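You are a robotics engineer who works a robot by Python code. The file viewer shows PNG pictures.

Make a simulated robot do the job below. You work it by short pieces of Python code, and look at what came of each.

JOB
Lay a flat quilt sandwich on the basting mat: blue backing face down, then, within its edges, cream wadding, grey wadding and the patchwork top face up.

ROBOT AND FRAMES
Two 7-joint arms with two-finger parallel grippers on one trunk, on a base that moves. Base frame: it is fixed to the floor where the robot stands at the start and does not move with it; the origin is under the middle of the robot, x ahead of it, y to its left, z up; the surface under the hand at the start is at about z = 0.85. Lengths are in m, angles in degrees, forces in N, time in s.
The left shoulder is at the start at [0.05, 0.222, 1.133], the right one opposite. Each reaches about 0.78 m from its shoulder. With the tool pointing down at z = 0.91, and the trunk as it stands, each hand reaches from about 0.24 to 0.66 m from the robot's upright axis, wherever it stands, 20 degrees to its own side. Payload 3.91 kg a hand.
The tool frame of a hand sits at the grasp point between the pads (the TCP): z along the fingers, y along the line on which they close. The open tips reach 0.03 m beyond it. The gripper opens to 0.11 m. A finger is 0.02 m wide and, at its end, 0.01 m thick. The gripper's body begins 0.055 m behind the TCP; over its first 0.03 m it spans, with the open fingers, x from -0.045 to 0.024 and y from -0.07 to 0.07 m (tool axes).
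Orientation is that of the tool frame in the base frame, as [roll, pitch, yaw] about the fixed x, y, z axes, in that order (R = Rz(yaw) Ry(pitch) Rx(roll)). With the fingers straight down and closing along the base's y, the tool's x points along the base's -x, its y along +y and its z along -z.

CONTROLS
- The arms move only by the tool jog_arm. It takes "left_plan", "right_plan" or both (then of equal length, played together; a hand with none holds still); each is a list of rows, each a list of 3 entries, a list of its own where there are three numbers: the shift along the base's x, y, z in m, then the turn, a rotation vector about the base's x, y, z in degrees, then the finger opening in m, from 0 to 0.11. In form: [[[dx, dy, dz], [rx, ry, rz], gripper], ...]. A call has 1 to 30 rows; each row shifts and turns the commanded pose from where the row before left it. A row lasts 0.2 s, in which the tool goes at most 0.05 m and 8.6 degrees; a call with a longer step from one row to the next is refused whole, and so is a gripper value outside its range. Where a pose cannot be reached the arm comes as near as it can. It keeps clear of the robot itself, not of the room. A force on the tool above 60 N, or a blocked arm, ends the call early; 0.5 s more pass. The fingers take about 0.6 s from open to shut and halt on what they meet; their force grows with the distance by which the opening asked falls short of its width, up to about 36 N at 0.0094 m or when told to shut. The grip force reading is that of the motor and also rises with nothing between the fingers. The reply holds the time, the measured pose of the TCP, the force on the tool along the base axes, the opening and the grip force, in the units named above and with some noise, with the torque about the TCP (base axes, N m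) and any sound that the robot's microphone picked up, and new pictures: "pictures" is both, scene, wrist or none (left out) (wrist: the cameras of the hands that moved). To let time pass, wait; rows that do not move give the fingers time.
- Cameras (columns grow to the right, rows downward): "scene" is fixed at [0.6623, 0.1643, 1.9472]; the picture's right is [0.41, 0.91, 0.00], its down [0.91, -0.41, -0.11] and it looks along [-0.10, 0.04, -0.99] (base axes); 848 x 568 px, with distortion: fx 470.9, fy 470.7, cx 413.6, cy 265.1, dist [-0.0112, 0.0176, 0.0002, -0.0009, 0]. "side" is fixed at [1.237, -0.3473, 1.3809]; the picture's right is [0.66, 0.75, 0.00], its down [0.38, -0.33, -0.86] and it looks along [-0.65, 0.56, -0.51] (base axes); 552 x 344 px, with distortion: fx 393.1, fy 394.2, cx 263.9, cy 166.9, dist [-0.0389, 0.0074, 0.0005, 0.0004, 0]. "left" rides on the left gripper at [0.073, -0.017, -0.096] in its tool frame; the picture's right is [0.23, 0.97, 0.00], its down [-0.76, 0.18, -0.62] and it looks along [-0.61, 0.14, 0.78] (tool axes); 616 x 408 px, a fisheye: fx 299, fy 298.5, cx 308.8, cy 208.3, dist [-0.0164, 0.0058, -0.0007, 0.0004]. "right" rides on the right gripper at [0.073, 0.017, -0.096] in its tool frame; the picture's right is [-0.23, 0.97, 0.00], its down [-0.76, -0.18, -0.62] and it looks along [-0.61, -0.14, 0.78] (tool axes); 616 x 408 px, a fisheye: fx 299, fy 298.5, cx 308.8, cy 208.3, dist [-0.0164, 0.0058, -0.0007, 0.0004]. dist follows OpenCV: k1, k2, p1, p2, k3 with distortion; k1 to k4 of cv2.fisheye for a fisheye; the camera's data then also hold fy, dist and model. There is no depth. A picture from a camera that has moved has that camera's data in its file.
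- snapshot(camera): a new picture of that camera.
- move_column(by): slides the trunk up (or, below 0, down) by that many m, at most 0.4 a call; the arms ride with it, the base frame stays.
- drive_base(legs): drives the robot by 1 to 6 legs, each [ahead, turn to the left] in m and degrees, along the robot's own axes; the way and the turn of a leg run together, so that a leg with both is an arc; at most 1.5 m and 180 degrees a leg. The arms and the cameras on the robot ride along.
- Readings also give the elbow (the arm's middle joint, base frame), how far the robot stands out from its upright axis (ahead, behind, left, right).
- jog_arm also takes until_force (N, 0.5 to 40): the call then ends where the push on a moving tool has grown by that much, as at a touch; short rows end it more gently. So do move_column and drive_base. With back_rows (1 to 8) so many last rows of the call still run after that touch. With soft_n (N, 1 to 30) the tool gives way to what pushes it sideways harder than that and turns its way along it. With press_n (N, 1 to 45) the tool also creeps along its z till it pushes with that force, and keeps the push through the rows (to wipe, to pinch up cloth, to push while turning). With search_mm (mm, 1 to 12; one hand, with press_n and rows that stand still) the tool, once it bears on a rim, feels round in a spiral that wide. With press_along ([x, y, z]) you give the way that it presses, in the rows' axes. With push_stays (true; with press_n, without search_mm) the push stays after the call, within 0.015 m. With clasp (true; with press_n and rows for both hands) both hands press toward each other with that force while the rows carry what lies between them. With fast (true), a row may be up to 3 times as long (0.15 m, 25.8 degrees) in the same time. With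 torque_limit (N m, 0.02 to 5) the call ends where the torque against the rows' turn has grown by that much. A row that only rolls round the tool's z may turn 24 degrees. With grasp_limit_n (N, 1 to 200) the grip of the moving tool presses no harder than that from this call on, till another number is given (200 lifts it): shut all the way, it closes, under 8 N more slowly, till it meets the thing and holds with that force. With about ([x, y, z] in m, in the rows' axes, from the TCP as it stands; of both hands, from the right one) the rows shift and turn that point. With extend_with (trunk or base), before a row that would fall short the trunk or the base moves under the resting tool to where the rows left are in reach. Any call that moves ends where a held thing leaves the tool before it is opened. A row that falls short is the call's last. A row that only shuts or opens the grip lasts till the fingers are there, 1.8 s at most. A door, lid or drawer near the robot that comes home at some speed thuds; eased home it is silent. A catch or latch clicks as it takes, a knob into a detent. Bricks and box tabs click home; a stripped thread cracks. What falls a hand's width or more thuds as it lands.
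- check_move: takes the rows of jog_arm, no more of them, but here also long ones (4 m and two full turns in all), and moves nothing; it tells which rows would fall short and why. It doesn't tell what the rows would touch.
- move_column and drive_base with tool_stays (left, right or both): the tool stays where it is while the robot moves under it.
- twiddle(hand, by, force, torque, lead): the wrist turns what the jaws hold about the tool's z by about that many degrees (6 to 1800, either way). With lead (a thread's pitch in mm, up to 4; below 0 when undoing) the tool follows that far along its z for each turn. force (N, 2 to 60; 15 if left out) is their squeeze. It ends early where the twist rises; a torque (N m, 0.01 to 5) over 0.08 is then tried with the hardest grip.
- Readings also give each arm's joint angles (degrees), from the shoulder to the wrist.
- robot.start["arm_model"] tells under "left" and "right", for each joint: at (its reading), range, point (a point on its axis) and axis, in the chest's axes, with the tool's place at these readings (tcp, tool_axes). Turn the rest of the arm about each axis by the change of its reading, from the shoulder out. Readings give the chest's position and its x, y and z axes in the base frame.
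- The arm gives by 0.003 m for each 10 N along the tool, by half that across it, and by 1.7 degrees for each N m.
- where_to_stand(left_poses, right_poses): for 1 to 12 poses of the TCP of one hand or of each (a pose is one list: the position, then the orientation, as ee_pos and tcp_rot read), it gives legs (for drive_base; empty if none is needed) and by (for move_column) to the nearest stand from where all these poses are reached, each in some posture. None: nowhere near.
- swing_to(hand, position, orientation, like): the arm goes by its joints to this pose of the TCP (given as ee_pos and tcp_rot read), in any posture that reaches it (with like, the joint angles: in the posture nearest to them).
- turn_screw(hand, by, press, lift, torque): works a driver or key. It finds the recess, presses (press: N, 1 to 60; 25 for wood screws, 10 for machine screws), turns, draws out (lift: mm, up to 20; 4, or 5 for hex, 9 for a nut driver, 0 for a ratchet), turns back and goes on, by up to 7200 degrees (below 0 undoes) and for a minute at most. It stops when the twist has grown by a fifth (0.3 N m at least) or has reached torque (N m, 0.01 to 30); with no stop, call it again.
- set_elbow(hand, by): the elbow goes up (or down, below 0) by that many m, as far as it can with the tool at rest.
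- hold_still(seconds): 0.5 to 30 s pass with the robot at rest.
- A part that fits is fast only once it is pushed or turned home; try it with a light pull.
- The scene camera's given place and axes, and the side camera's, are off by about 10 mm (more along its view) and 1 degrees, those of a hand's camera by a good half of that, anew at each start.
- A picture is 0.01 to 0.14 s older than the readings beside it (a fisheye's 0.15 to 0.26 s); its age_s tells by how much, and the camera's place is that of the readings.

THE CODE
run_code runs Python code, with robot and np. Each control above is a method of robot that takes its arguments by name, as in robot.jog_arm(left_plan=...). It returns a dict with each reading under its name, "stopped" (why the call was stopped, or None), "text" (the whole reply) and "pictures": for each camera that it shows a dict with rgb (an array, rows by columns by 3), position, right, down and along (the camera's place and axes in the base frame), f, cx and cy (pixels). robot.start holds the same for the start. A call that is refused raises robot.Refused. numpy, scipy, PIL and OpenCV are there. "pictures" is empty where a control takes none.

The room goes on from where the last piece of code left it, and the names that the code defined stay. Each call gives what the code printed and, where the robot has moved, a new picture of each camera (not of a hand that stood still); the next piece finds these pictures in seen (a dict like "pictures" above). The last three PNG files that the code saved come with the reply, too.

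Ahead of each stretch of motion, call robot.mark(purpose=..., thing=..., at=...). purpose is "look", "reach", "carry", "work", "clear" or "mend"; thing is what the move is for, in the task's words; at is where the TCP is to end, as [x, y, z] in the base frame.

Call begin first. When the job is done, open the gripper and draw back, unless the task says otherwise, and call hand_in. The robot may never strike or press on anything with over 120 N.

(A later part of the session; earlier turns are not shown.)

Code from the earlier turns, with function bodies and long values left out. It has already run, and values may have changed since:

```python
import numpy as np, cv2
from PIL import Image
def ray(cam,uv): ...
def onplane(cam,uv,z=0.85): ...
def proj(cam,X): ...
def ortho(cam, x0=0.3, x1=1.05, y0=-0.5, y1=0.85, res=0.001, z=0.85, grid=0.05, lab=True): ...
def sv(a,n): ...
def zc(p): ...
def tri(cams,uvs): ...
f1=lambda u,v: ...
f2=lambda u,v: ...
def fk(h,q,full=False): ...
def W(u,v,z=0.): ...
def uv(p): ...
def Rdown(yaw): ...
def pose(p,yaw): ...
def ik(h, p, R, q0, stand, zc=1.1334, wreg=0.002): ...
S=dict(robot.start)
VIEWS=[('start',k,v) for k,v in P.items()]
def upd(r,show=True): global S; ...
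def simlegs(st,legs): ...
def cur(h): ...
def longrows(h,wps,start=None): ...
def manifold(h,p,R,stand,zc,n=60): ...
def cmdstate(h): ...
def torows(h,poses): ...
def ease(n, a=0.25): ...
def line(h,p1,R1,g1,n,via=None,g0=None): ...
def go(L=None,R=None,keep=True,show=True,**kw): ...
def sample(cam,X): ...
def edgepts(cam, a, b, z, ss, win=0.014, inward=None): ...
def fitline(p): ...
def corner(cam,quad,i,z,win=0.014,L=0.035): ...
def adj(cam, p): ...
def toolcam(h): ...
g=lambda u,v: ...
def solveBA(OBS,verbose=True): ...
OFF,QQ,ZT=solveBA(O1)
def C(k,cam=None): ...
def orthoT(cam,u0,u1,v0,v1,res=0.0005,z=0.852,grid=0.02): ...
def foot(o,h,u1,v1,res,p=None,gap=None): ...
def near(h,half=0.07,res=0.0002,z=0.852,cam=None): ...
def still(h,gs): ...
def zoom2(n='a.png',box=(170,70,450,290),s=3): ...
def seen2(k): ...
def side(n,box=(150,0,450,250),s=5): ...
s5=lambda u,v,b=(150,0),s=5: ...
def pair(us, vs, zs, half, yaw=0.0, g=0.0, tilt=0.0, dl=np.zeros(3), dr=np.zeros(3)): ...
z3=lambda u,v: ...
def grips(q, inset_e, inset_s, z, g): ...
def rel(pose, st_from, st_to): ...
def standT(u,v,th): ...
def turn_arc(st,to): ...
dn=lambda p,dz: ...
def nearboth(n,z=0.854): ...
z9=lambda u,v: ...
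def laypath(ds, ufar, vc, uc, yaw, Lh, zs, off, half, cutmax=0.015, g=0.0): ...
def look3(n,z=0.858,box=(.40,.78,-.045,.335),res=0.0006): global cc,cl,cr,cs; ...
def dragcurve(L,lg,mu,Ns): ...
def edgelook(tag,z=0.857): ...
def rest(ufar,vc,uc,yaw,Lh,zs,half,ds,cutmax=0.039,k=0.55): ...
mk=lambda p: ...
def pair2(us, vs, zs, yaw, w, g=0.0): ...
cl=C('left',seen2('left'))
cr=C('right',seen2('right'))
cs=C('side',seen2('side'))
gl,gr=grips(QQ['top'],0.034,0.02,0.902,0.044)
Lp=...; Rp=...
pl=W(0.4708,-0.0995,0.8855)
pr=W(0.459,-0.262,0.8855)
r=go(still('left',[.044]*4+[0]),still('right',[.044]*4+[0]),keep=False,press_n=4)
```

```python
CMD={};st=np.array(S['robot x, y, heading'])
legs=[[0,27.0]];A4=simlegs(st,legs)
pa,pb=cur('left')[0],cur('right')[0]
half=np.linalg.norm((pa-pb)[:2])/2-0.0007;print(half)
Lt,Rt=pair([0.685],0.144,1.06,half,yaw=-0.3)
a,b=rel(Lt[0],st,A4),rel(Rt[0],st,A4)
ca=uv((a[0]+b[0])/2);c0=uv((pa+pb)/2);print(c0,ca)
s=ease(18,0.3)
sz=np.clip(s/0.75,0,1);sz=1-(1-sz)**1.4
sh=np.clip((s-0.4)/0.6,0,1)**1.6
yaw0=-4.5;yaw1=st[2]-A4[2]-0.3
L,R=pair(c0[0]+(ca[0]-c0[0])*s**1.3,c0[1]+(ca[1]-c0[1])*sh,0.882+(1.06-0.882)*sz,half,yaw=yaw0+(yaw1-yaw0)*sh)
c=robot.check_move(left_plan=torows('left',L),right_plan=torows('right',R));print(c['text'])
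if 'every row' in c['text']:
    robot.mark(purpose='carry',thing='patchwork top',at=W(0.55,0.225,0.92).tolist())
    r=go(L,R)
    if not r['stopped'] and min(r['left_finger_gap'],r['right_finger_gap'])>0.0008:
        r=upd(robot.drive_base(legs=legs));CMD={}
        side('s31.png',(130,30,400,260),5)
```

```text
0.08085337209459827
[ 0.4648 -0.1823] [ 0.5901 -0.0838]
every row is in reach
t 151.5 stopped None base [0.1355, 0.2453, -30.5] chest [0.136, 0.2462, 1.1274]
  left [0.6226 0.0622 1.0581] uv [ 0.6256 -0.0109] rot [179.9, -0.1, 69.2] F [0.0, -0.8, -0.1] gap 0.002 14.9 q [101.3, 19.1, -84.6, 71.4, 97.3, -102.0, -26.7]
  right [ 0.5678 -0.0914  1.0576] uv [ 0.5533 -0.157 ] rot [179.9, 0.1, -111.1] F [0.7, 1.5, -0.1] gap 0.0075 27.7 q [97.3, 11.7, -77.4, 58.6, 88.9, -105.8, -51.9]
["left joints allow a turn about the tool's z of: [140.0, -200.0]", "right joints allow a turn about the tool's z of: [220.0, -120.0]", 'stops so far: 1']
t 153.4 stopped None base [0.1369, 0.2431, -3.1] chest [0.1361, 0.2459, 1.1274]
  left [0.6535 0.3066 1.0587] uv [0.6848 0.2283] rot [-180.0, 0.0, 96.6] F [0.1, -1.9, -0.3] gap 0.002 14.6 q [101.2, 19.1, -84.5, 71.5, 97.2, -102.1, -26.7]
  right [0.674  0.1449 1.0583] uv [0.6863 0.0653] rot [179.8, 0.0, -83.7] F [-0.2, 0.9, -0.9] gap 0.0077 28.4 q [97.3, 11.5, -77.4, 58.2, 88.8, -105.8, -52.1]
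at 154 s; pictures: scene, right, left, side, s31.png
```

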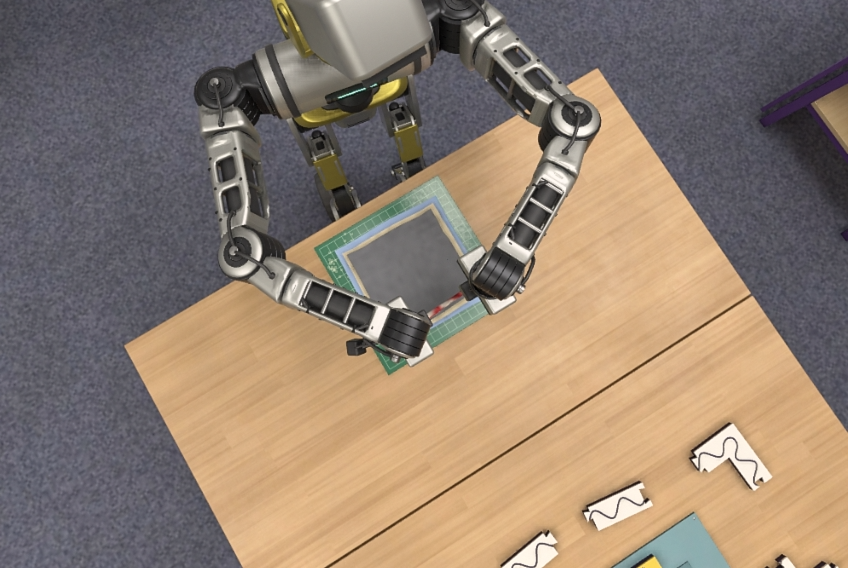

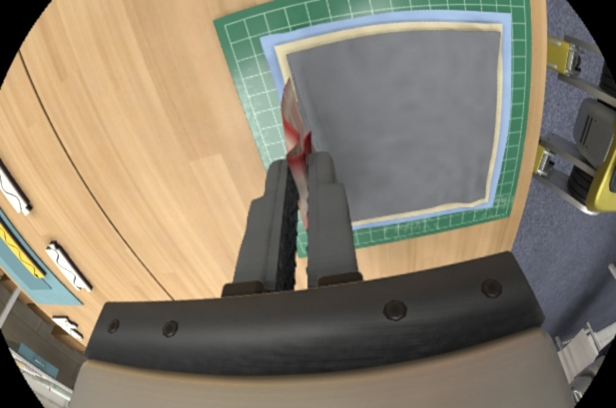

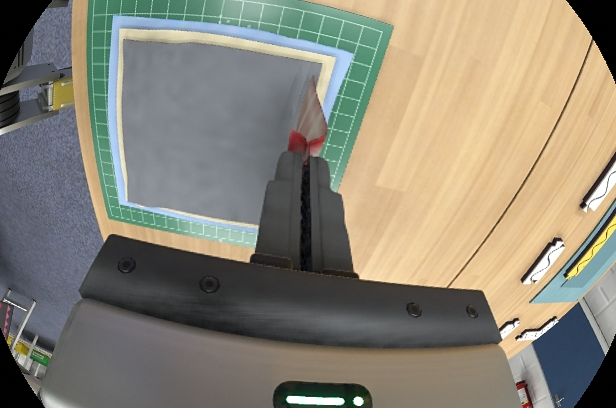

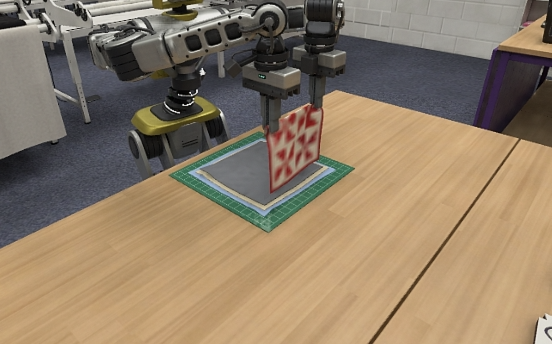

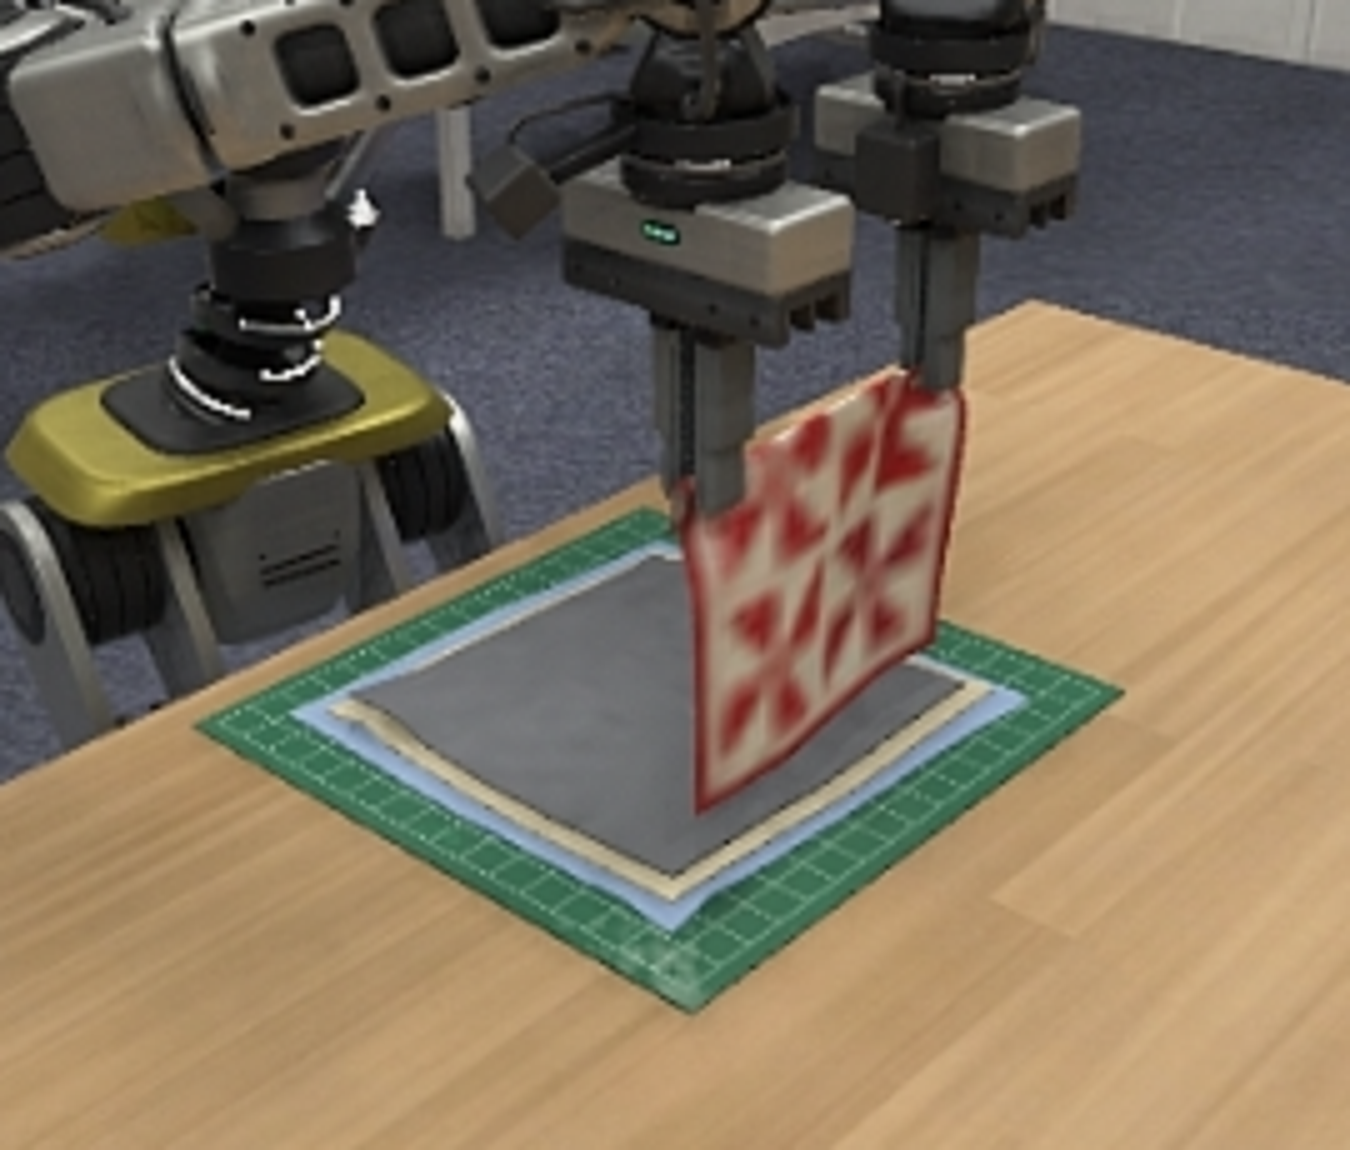

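```python
look3('o32.png',z=0.862)
a=np.hstack([c['rgb'][30:190,250:370] for c in (cl,cr)]);Image.fromarray(a).resize((1440,960),Image.BICUBIC).save('z32.png')
Image.fromarray(cs['rgb']).crop((240,140,360,230)).resize((1440,1080),Image.BICUBIC).save('s32.png')
```

```text
at 154 s; pictures: o32.png, z32.png, s32.png
```

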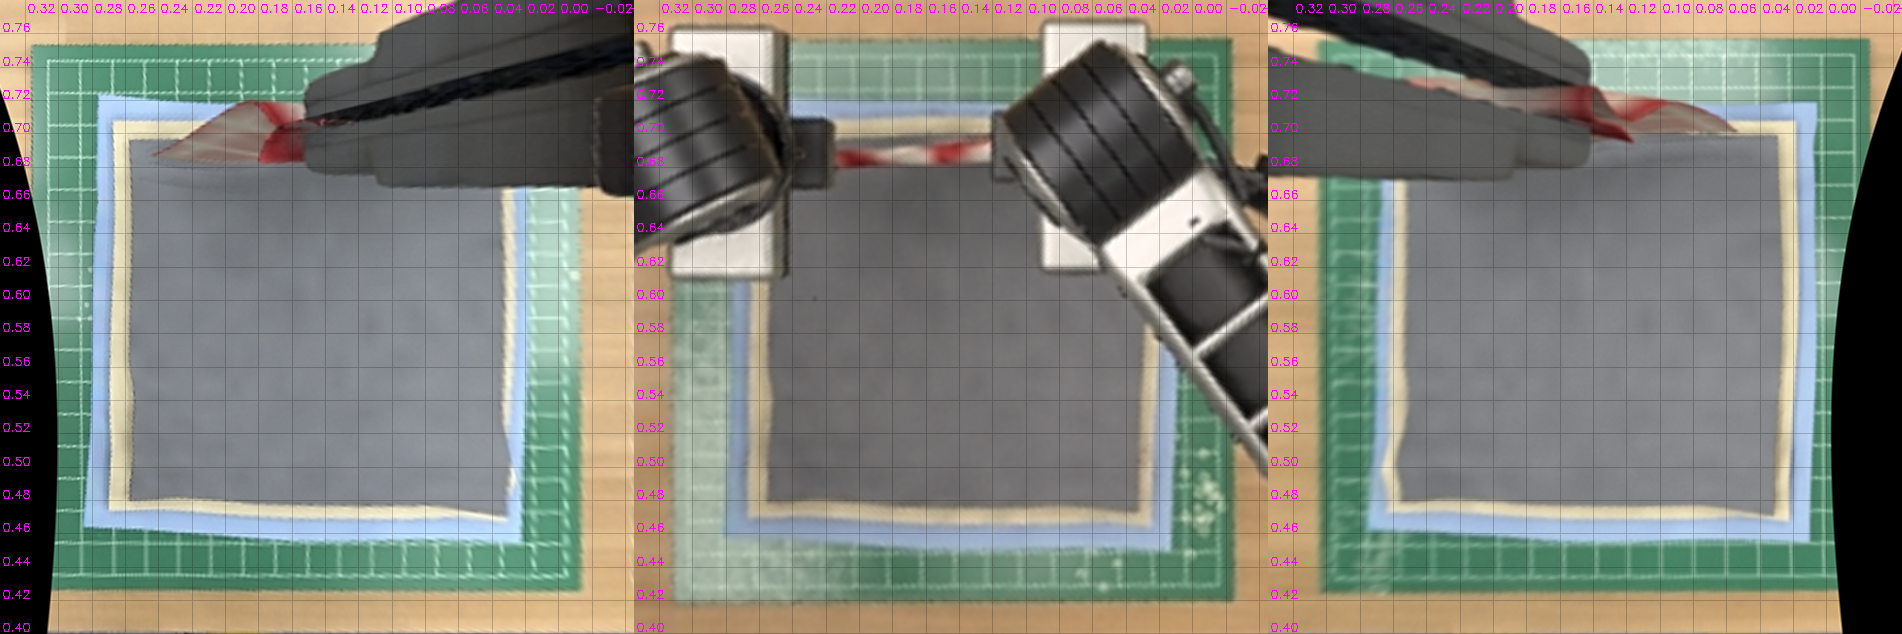

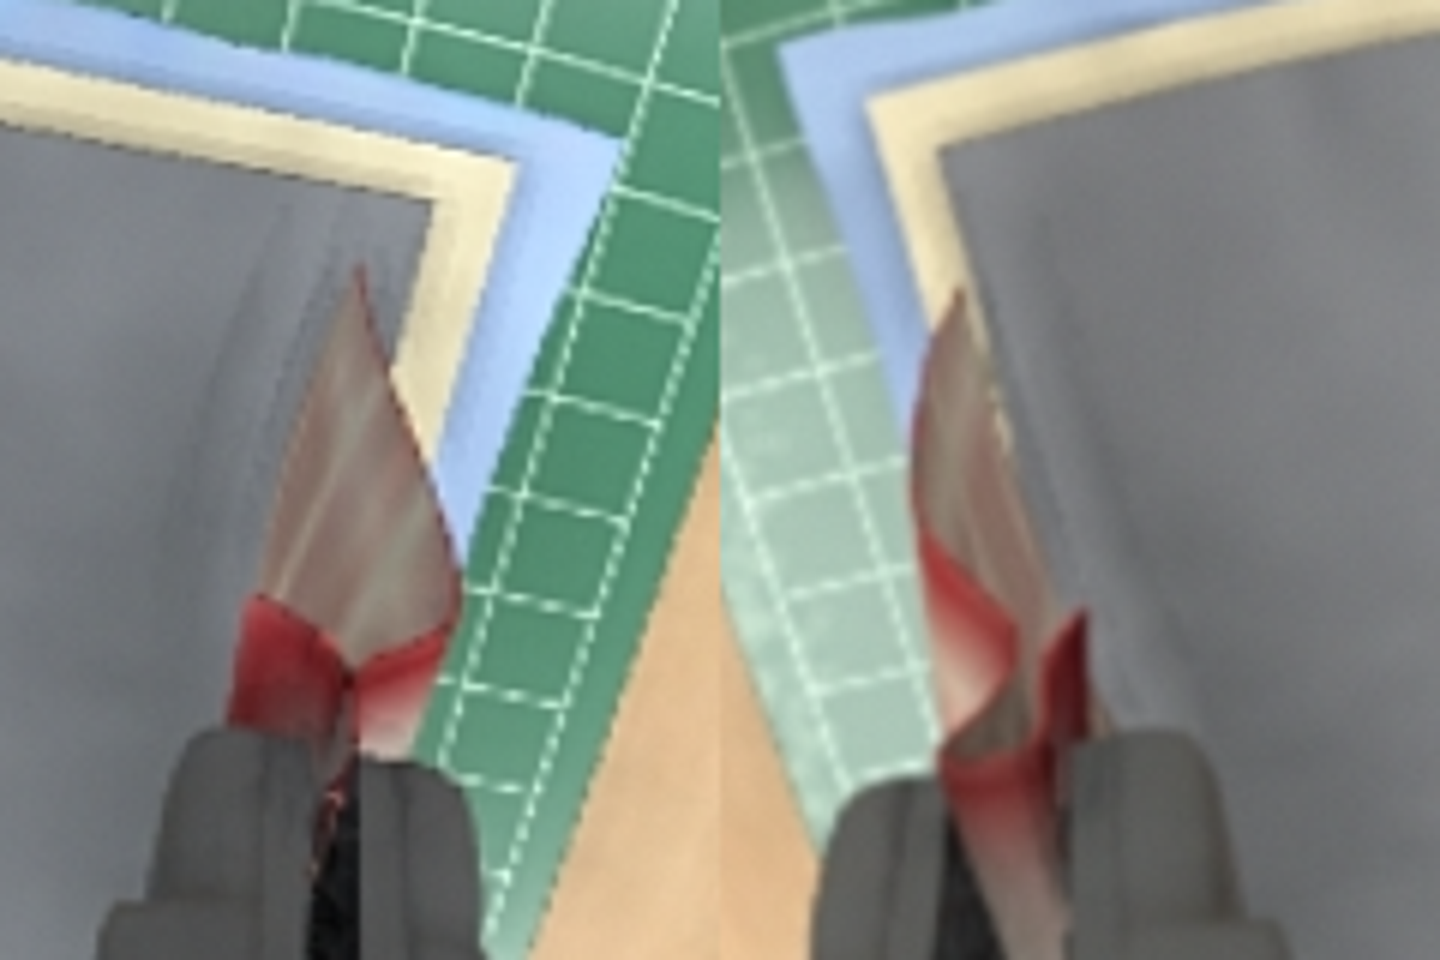

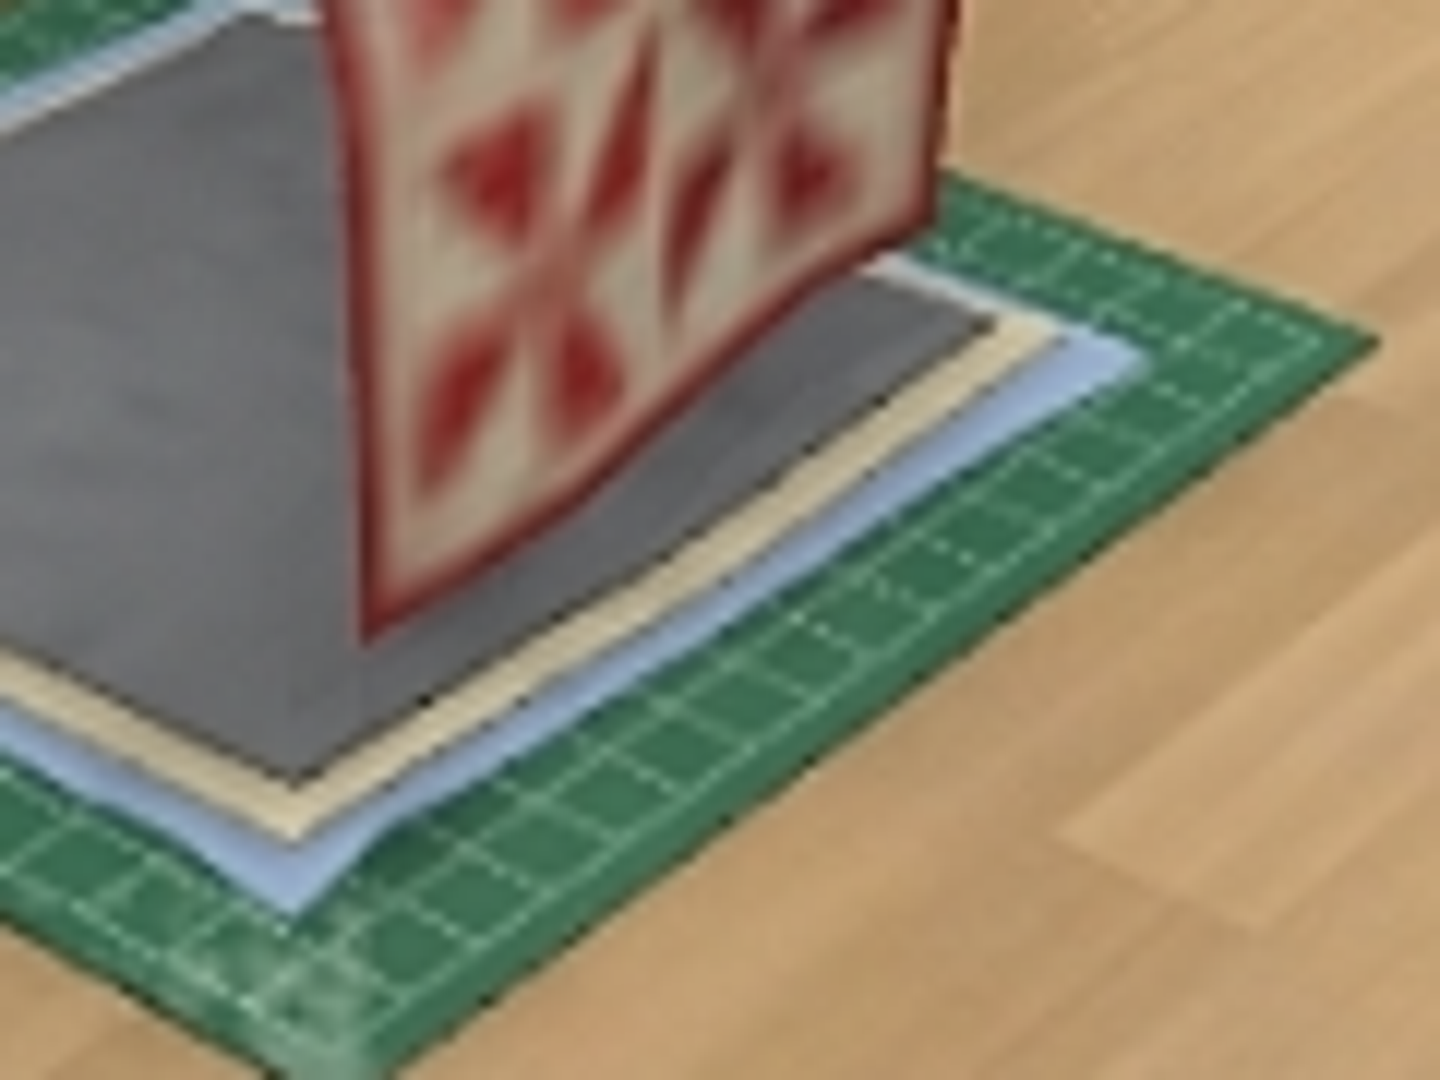

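```python
a=tri([cs,cl],[s5(935,230,(240,140),12),z9(358,260)]);b=tri([cs,cr],[s5(363,652,(240,140),12),z9(961,285)])
print(uv(a),a[2],uv(b),b[2],np.linalg.norm(a-b))
a=tri([cs,cl],[s5(995,318,(240,140),12),z9(433,204)]);b=tri([cs,cr],[s5(293,783,(240,140),12),z9(938,150)])
print('grey corners',uv(a),a[2],uv(b),b[2],np.linalg.norm(a-b))
for z in (0.878,0.882,0.886):
    print(z,uv(onplane(cs,[s5(u,v,(240,140),12) for u,v in((480,572),(580,510),(680,418),(780,328),(860,268))],z)).round(4).tolist())
sv(orthoT(C('scene',VIEWS[[i for i,v in enumerate(VIEWS) if v[:2]==('A','scene')][0]][2]),.40,.66,-.315,-.055,z=0.852,res=0.0004,grid=0.02),'o33.png')
```

```text
[0.6846 0.2487] 0.8826554197024638 [0.6985 0.0487] 0.8837794481903306 0.2004979974943196
grey corners [0.6958 0.2568] 0.861823309267526 [0.6984 0.0296] 0.8646040188689504 0.22721398445691987
0.878 [[0.6918, 0.0899], [0.6923, 0.1194], [0.6858, 0.1589], [0.6793, 0.2004], [0.6769, 0.2315]]
0.882 [[0.6957, 0.0853], [0.6962, 0.1145], [0.6897, 0.1538], [0.6833, 0.1949], [0.6809, 0.2257]]
0.886 [[0.6996, 0.0807], [0.7001, 0.1097], [0.6937, 0.1486], [0.6873, 0.1894], [0.6849, 0.22]]
at 154 s; pictures: o33.png
```

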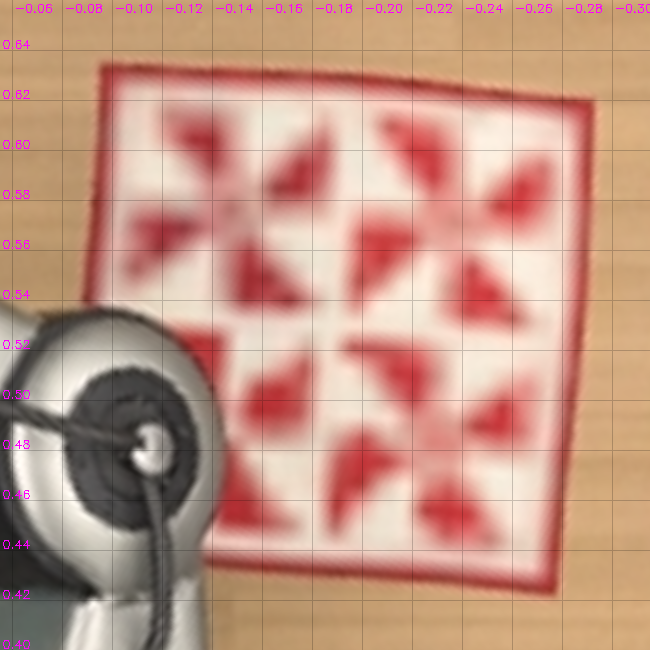

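```python
CMD={};ht=0.0807;z0=1.037
L0,R0=pair([0.686,0.687,0.6875,0.6875],[0.1455,0.1435,0.1425,0.1423],[1.055,1.049,1.044,z0+0.0042],ht,yaw=[-0.3,-1.5,-2.3,-2.5])
cs_=np.array([0.0022,0.0008,0.0,-0.0006,-0.0014,-0.003,-0.0052,-0.0076])
Xr=np.array([0.001,0.007,0.014,0.020,0.025,0.030,0.034,0.0375])
L,R=pair(0.6875-Xr,0.1423,z0+cs_,ht,yaw=np.linspace(-2.5,-0.8,8))
r=go(L0+L,R0+R)
r=upd(robot.hold_still(seconds=0.5),False)
edgelook('34',z=0.8625)
```

```text
t 157.1 stopped None base [0.1369, 0.2432, -3.1] chest [0.1361, 0.2462, 1.1274]
  left [0.6218 0.2976 1.0295] uv [0.6523 0.223 ] rot [179.9, -0.1, 95.8] F [-0.9, -0.3, 0.3] gap 0.002 14.9 q [97.9, 22.0, -84.3, 82.9, 96.1, -99.6, -19.4]
  right [0.6378 0.1375 1.0278] uv [0.6495 0.0621] rot [-180.0, -0.1, -84.1] F [0.2, 0.2, 0.3] gap 0.0077 28.0 q [92.7, 19.5, -76.5, 75.6, 88.8, -104.6, -42.9]
["left joints allow a turn about the tool's z of: [150.0, -190.0]", "right joints allow a turn about the tool's z of: [210.0, -130.0]", 'stops so far: 1']
at 158 s; pictures: scene, right, left, side, o34.png, z34.png, s34.png
```

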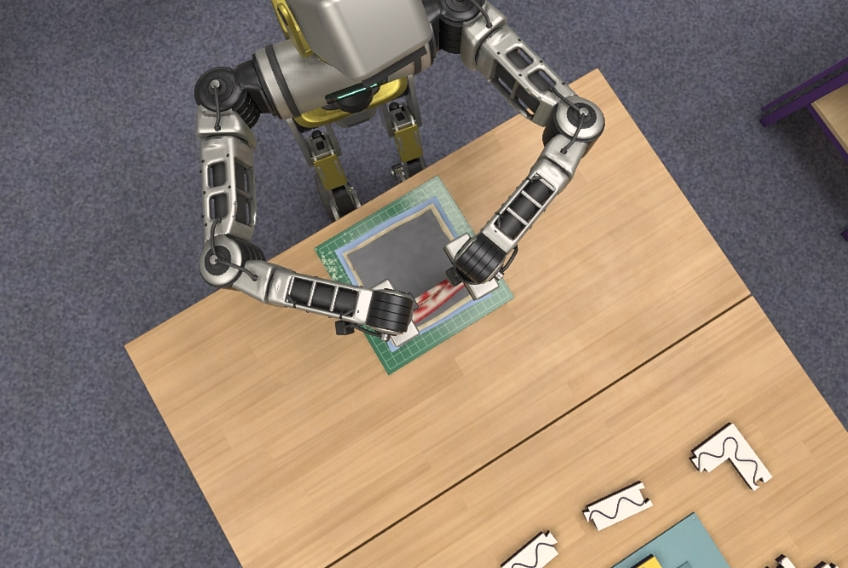

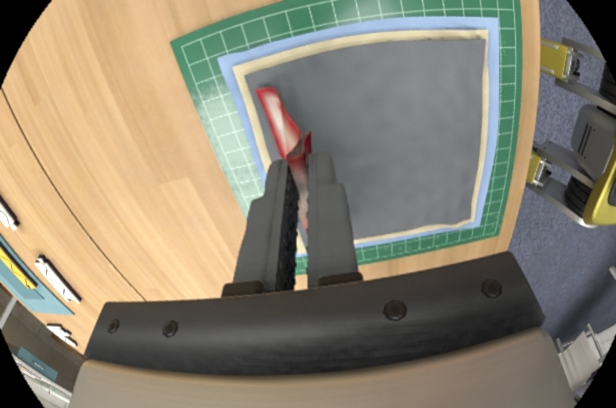

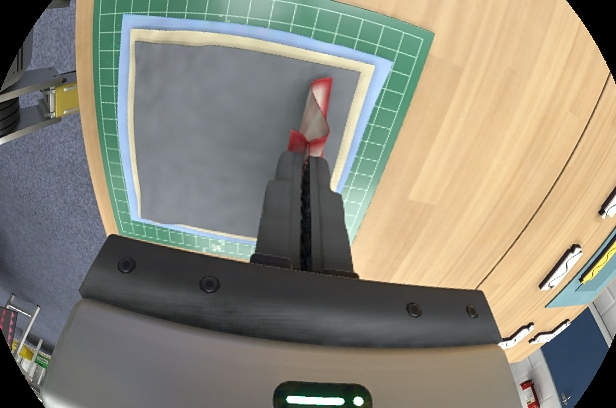

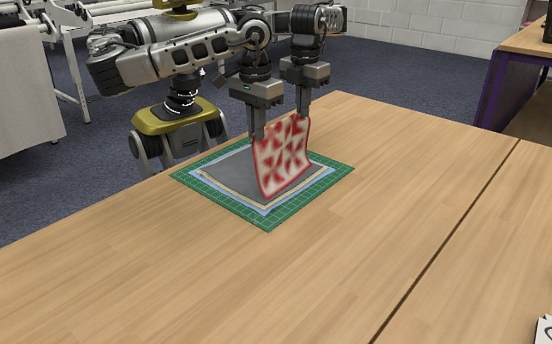

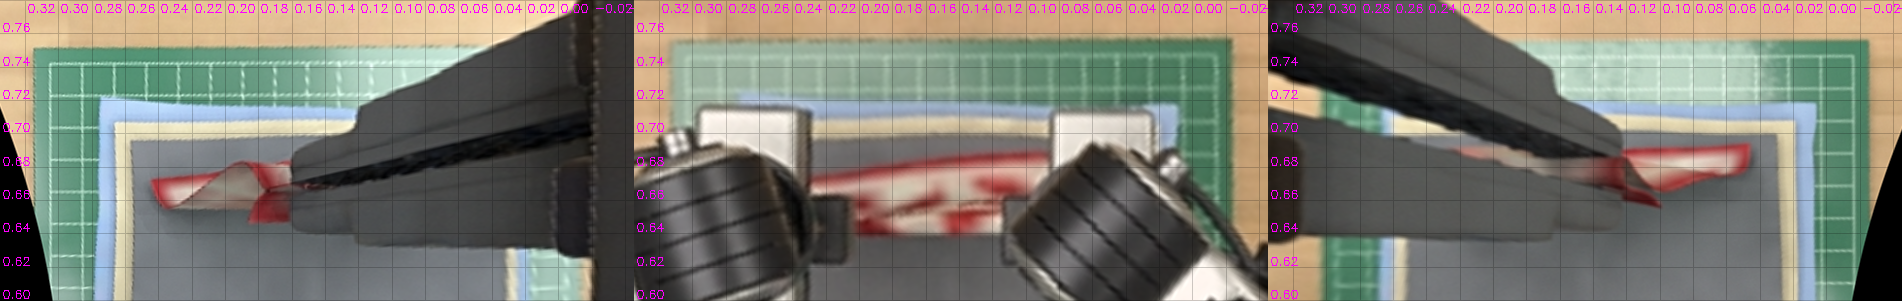

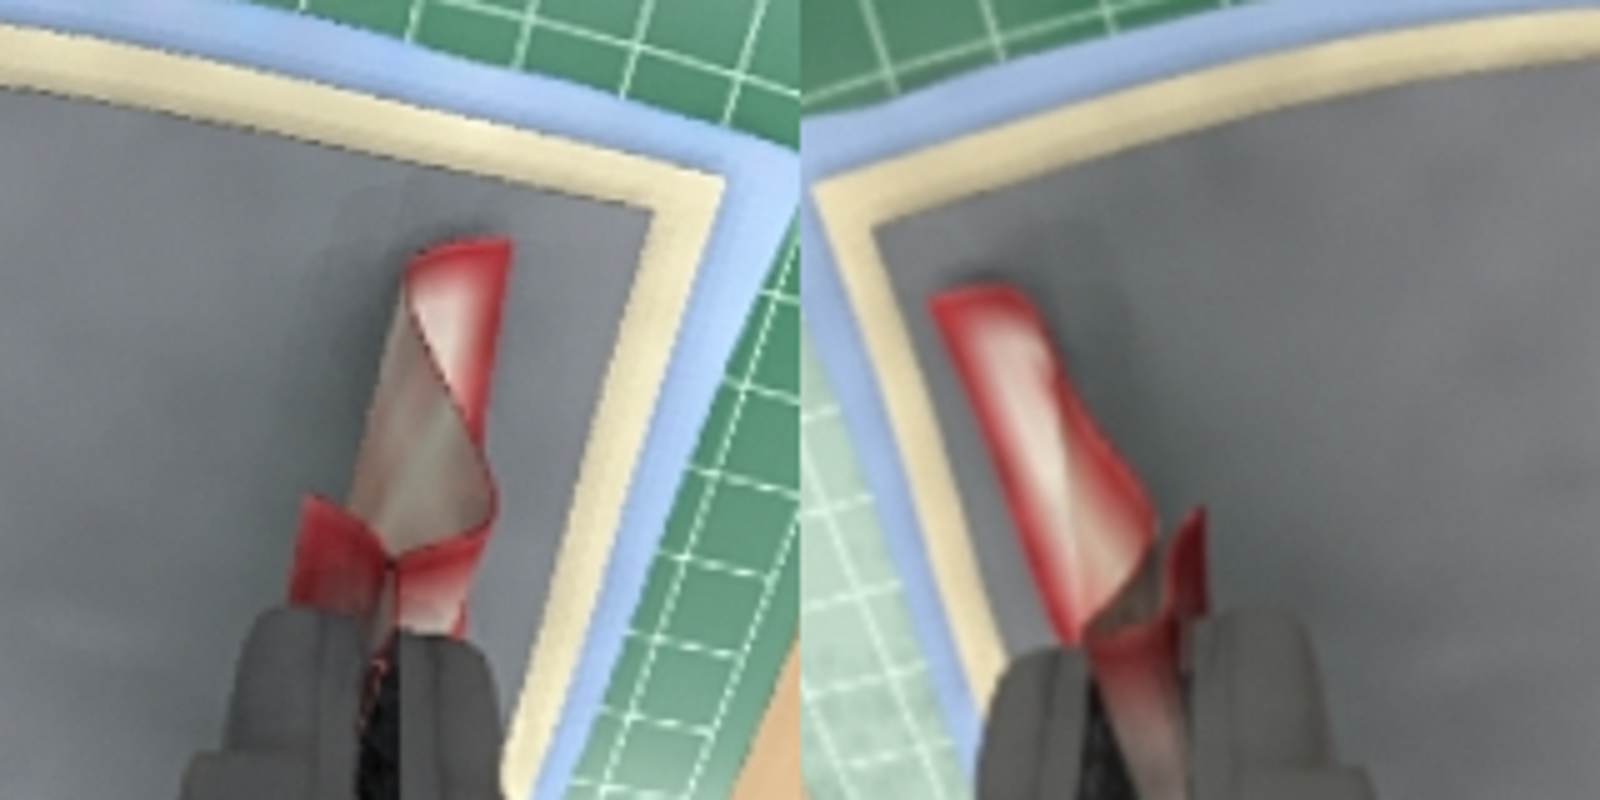

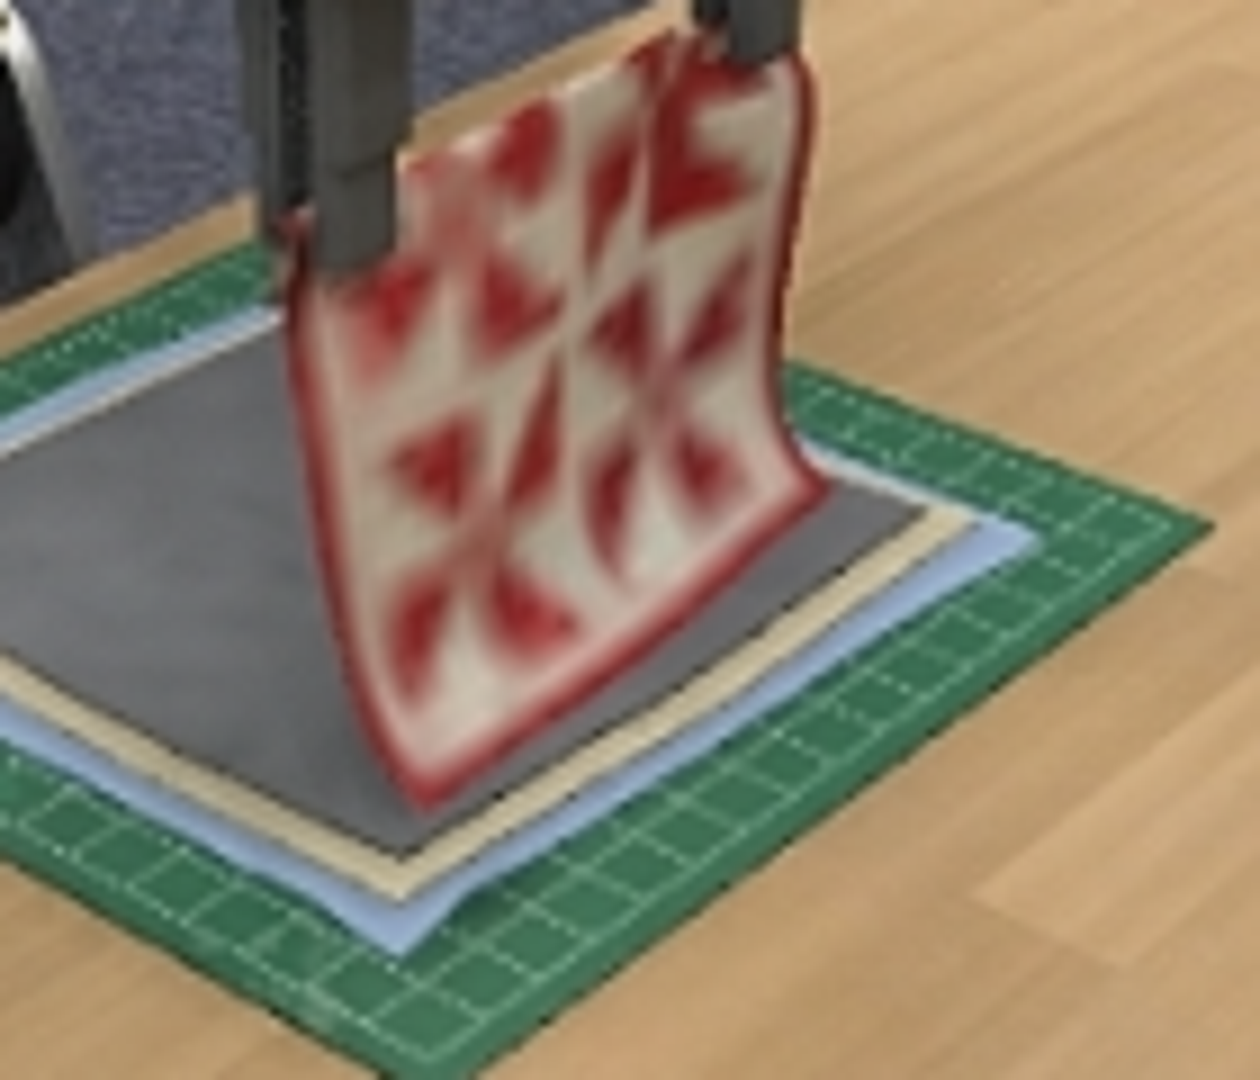

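```python
def pair3(us,vs,zs,yaws,dzs,g=0.):
    us,vs,zs,yaws,dzs,g=np.broadcast_arrays(us,vs,zs,yaws,dzs,g);L=[];R=[]
    for u,v,z,y,dz,gg in zip(us,vs,zs,yaws,dzs,g):
        d=np.array([0,0,dz]);l,r_=pair([u],v,z,ht,yaw=y,g=gg,dl=d,dr=-d);L+=l;R+=r_
    return L,R
L,R=pair3([0.653,0.657,0.660,0.661],0.1423,[1.0305,1.0318,1.0322,1.0322],[-3,-6.5,-9.5,-11],[0.001,0.002,0.0022,0.0022])
robot.mark(purpose='mend',thing='patchwork top',at=L[-1][0].tolist())
r=go(L,R)
r=upd(robot.hold_still(seconds=0.5),False)
edgelook('35',z=0.8625)
```

```text
t 159.0 stopped None base [0.1369, 0.2432, -3.1] chest [0.1354, 0.2475, 1.1351]
  left [0.6469 0.2992 1.0345] uv [0.6774 0.2217] rot [-179.9, -0.1, 85.7] F [-0.6, -0.7, -0.1] gap 0.002 15.0 q [97.5, 19.6, -84.2, 75.1, 94.8, -99.9, -35.0]
  right [0.6357 0.1398 1.0295] uv [0.6477 0.0647] rot [-179.8, 0.0, -94.1] F [0.1, 0.4, -0.7] gap 0.0077 26.9 q [93.5, 20.1, -79.0, 76.7, 90.3, -102.7, -32.0]
["left joints allow a turn about the tool's z of: [130.0, -210.0]", "right joints allow a turn about the tool's z of: [200.0, -140.0]", 'stops so far: 1']
at 160 s; pictures: scene, right, left, side, o35.png, z35.png, s35.png
```

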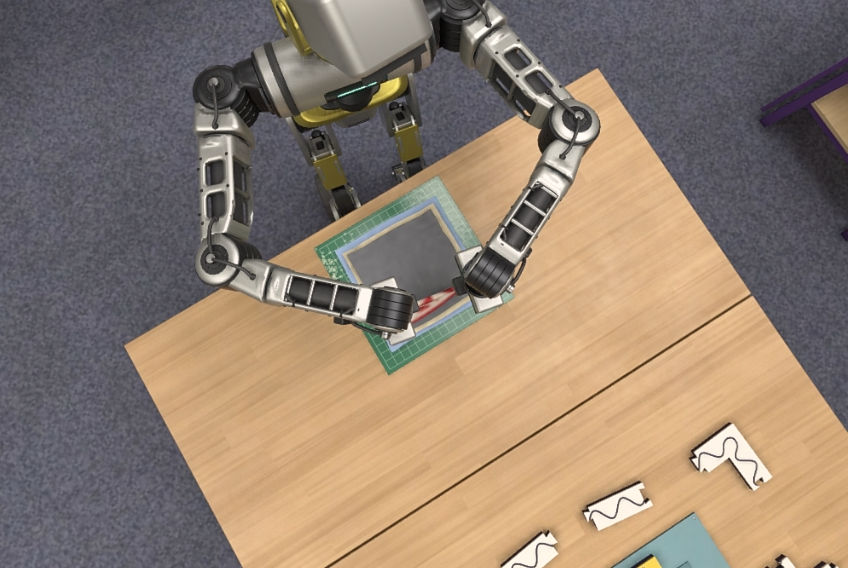

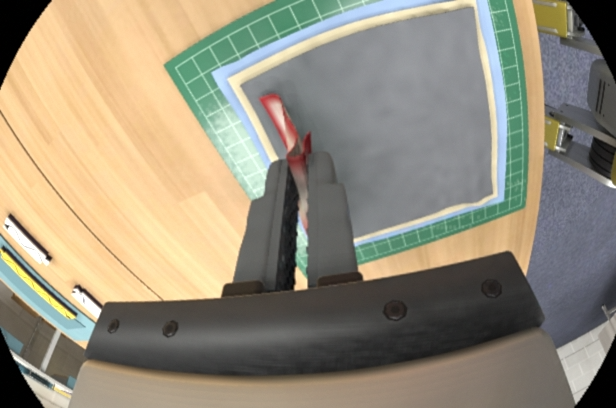

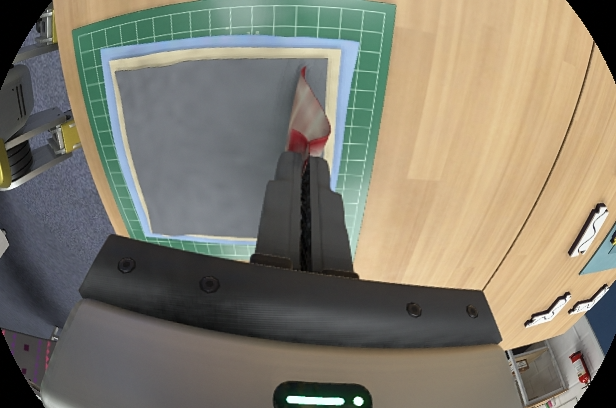

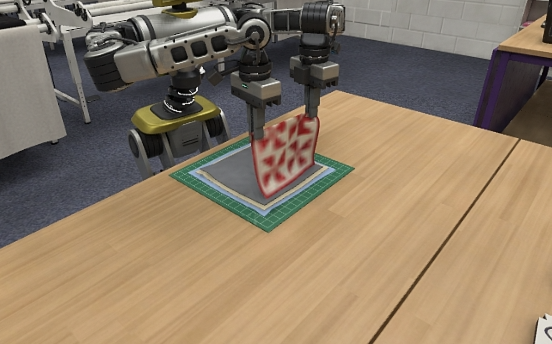

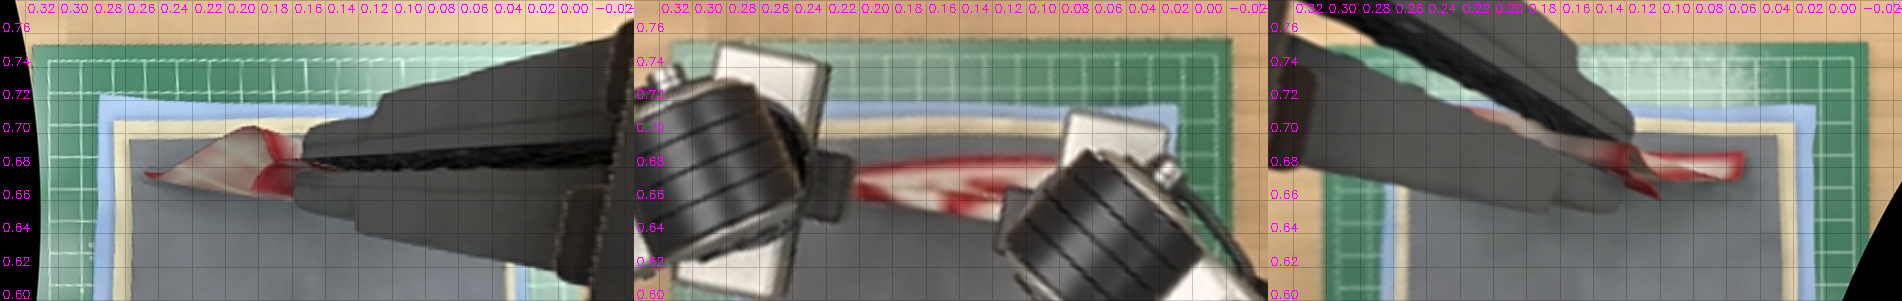

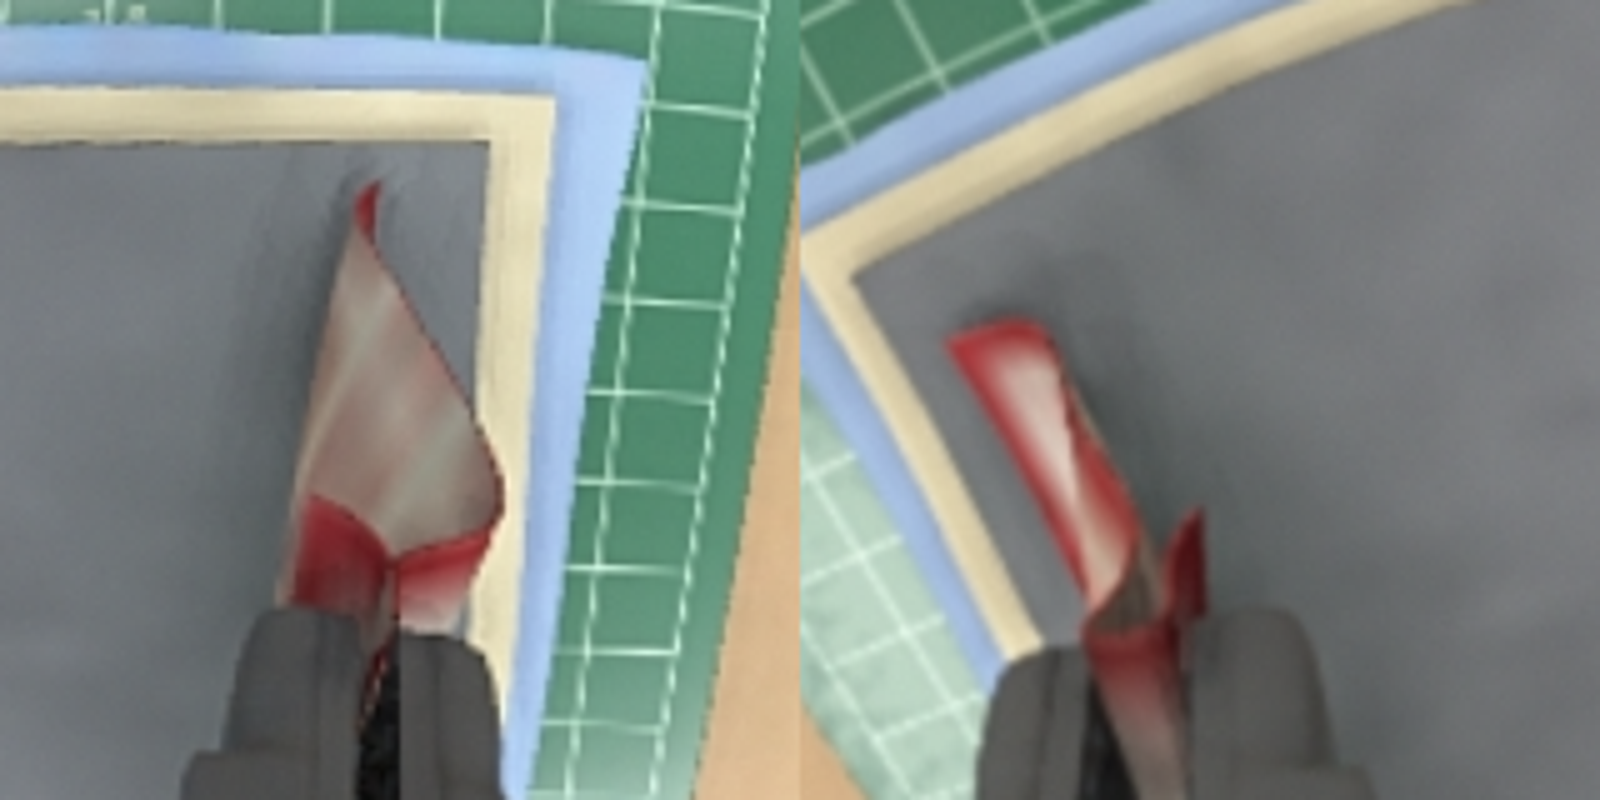

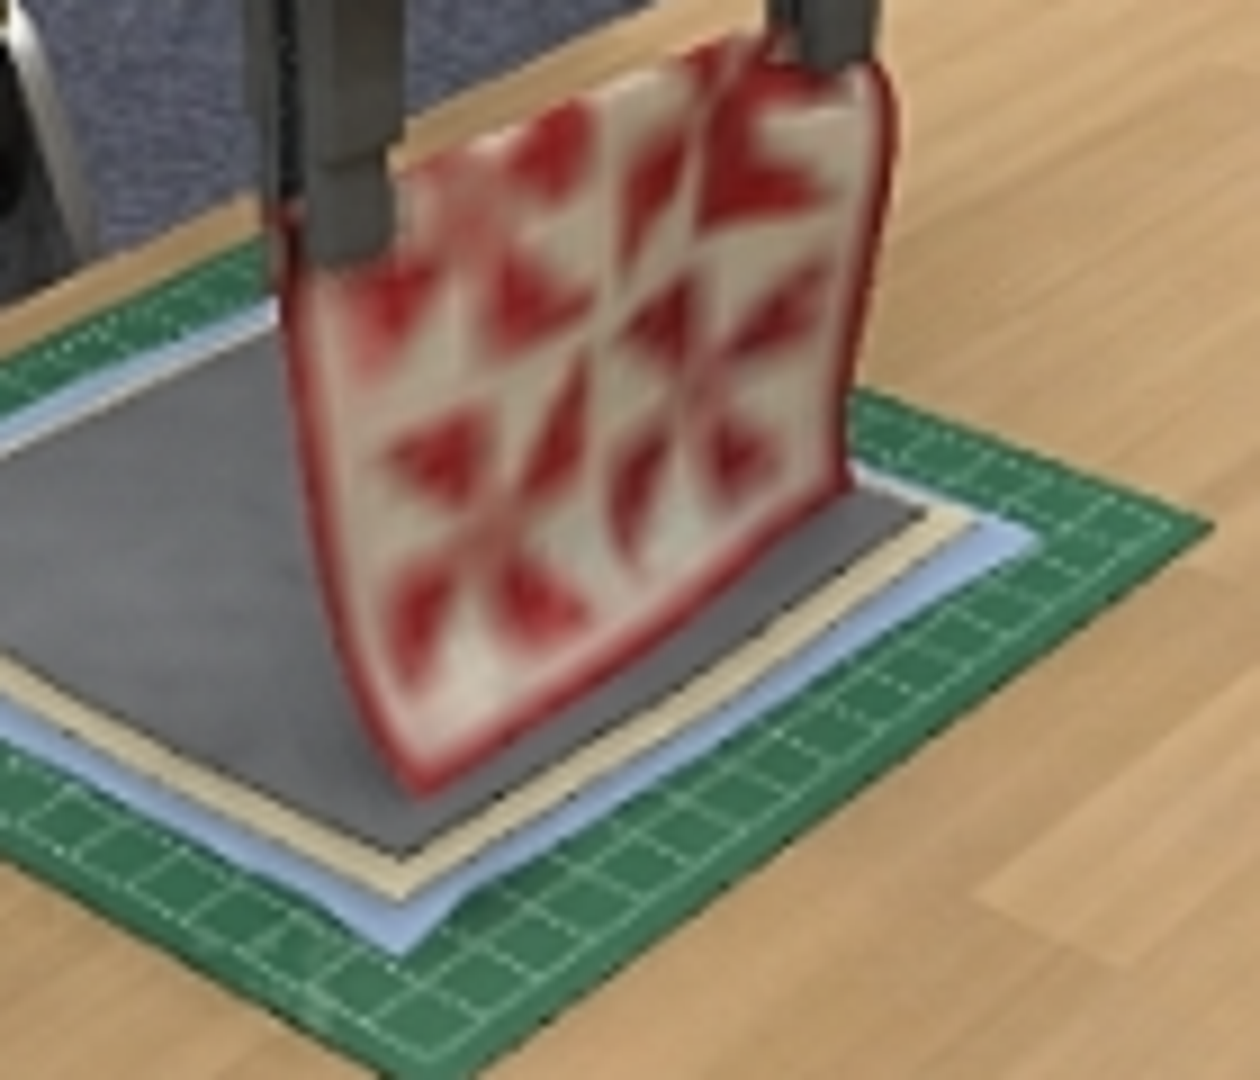

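```python
def pairLR(ul,zl,ur,zr,v,g=0.):
    ul,zl,ur,zr,v=[np.array(a,float) for a in np.broadcast_arrays(ul,zl,ur,zr,v)]
    yaw=-np.degrees(np.arcsin((ul-ur)/(2*ht)))
    return pair3((ul+ur)/2,v,(zl+zr)/2,yaw,(zl-zr)/2,g)
L,R=pairLR([0.683,0.688,0.687,0.681,0.672,0.659,0.646],[1.036,1.0367,1.034,1.0305,1.0265,1.020,1.012],
           [0.6465,0.647,0.647,0.6465,0.644,0.638,0.631],[1.030,1.030,1.030,1.029,1.026,1.020,1.012],[0.142,0.1418,0.1418,0.142,0.1425,0.143,0.1432])
r=go(L,R)
robot.mark(purpose='carry',thing='patchwork top',at=W(0.55,0.225,0.92).tolist())
edgelook('36',z=0.8625)
```

```text
t 161.5 stopped None base [0.1369, 0.2432, -3.1] chest [0.1353, 0.2474, 1.1351]
  left [0.616  0.2965 1.0121] uv [0.6464 0.2226] rot [179.9, -0.2, 91.3] F [-0.3, 0.5, -0.2] gap 0.002 15.3 q [94.8, 23.0, -84.2, 85.6, 93.6, -98.0, -22.6]
  right [0.6212 0.1366 1.0108] uv [0.6329 0.0632] rot [-179.9, 0.1, -88.6] F [0.1, 0.6, -0.4] gap 0.0077 27.4 q [91.1, 22.7, -78.9, 82.8, 89.4, -101.5, -34.4]
["left joints allow a turn about the tool's z of: [150.0, -190.0]", "right joints allow a turn about the tool's z of: [200.0, -130.0]", 'stops so far: 1']
at 162 s; pictures: scene, right, left, side, o36.png, z36.png, s36.png
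```

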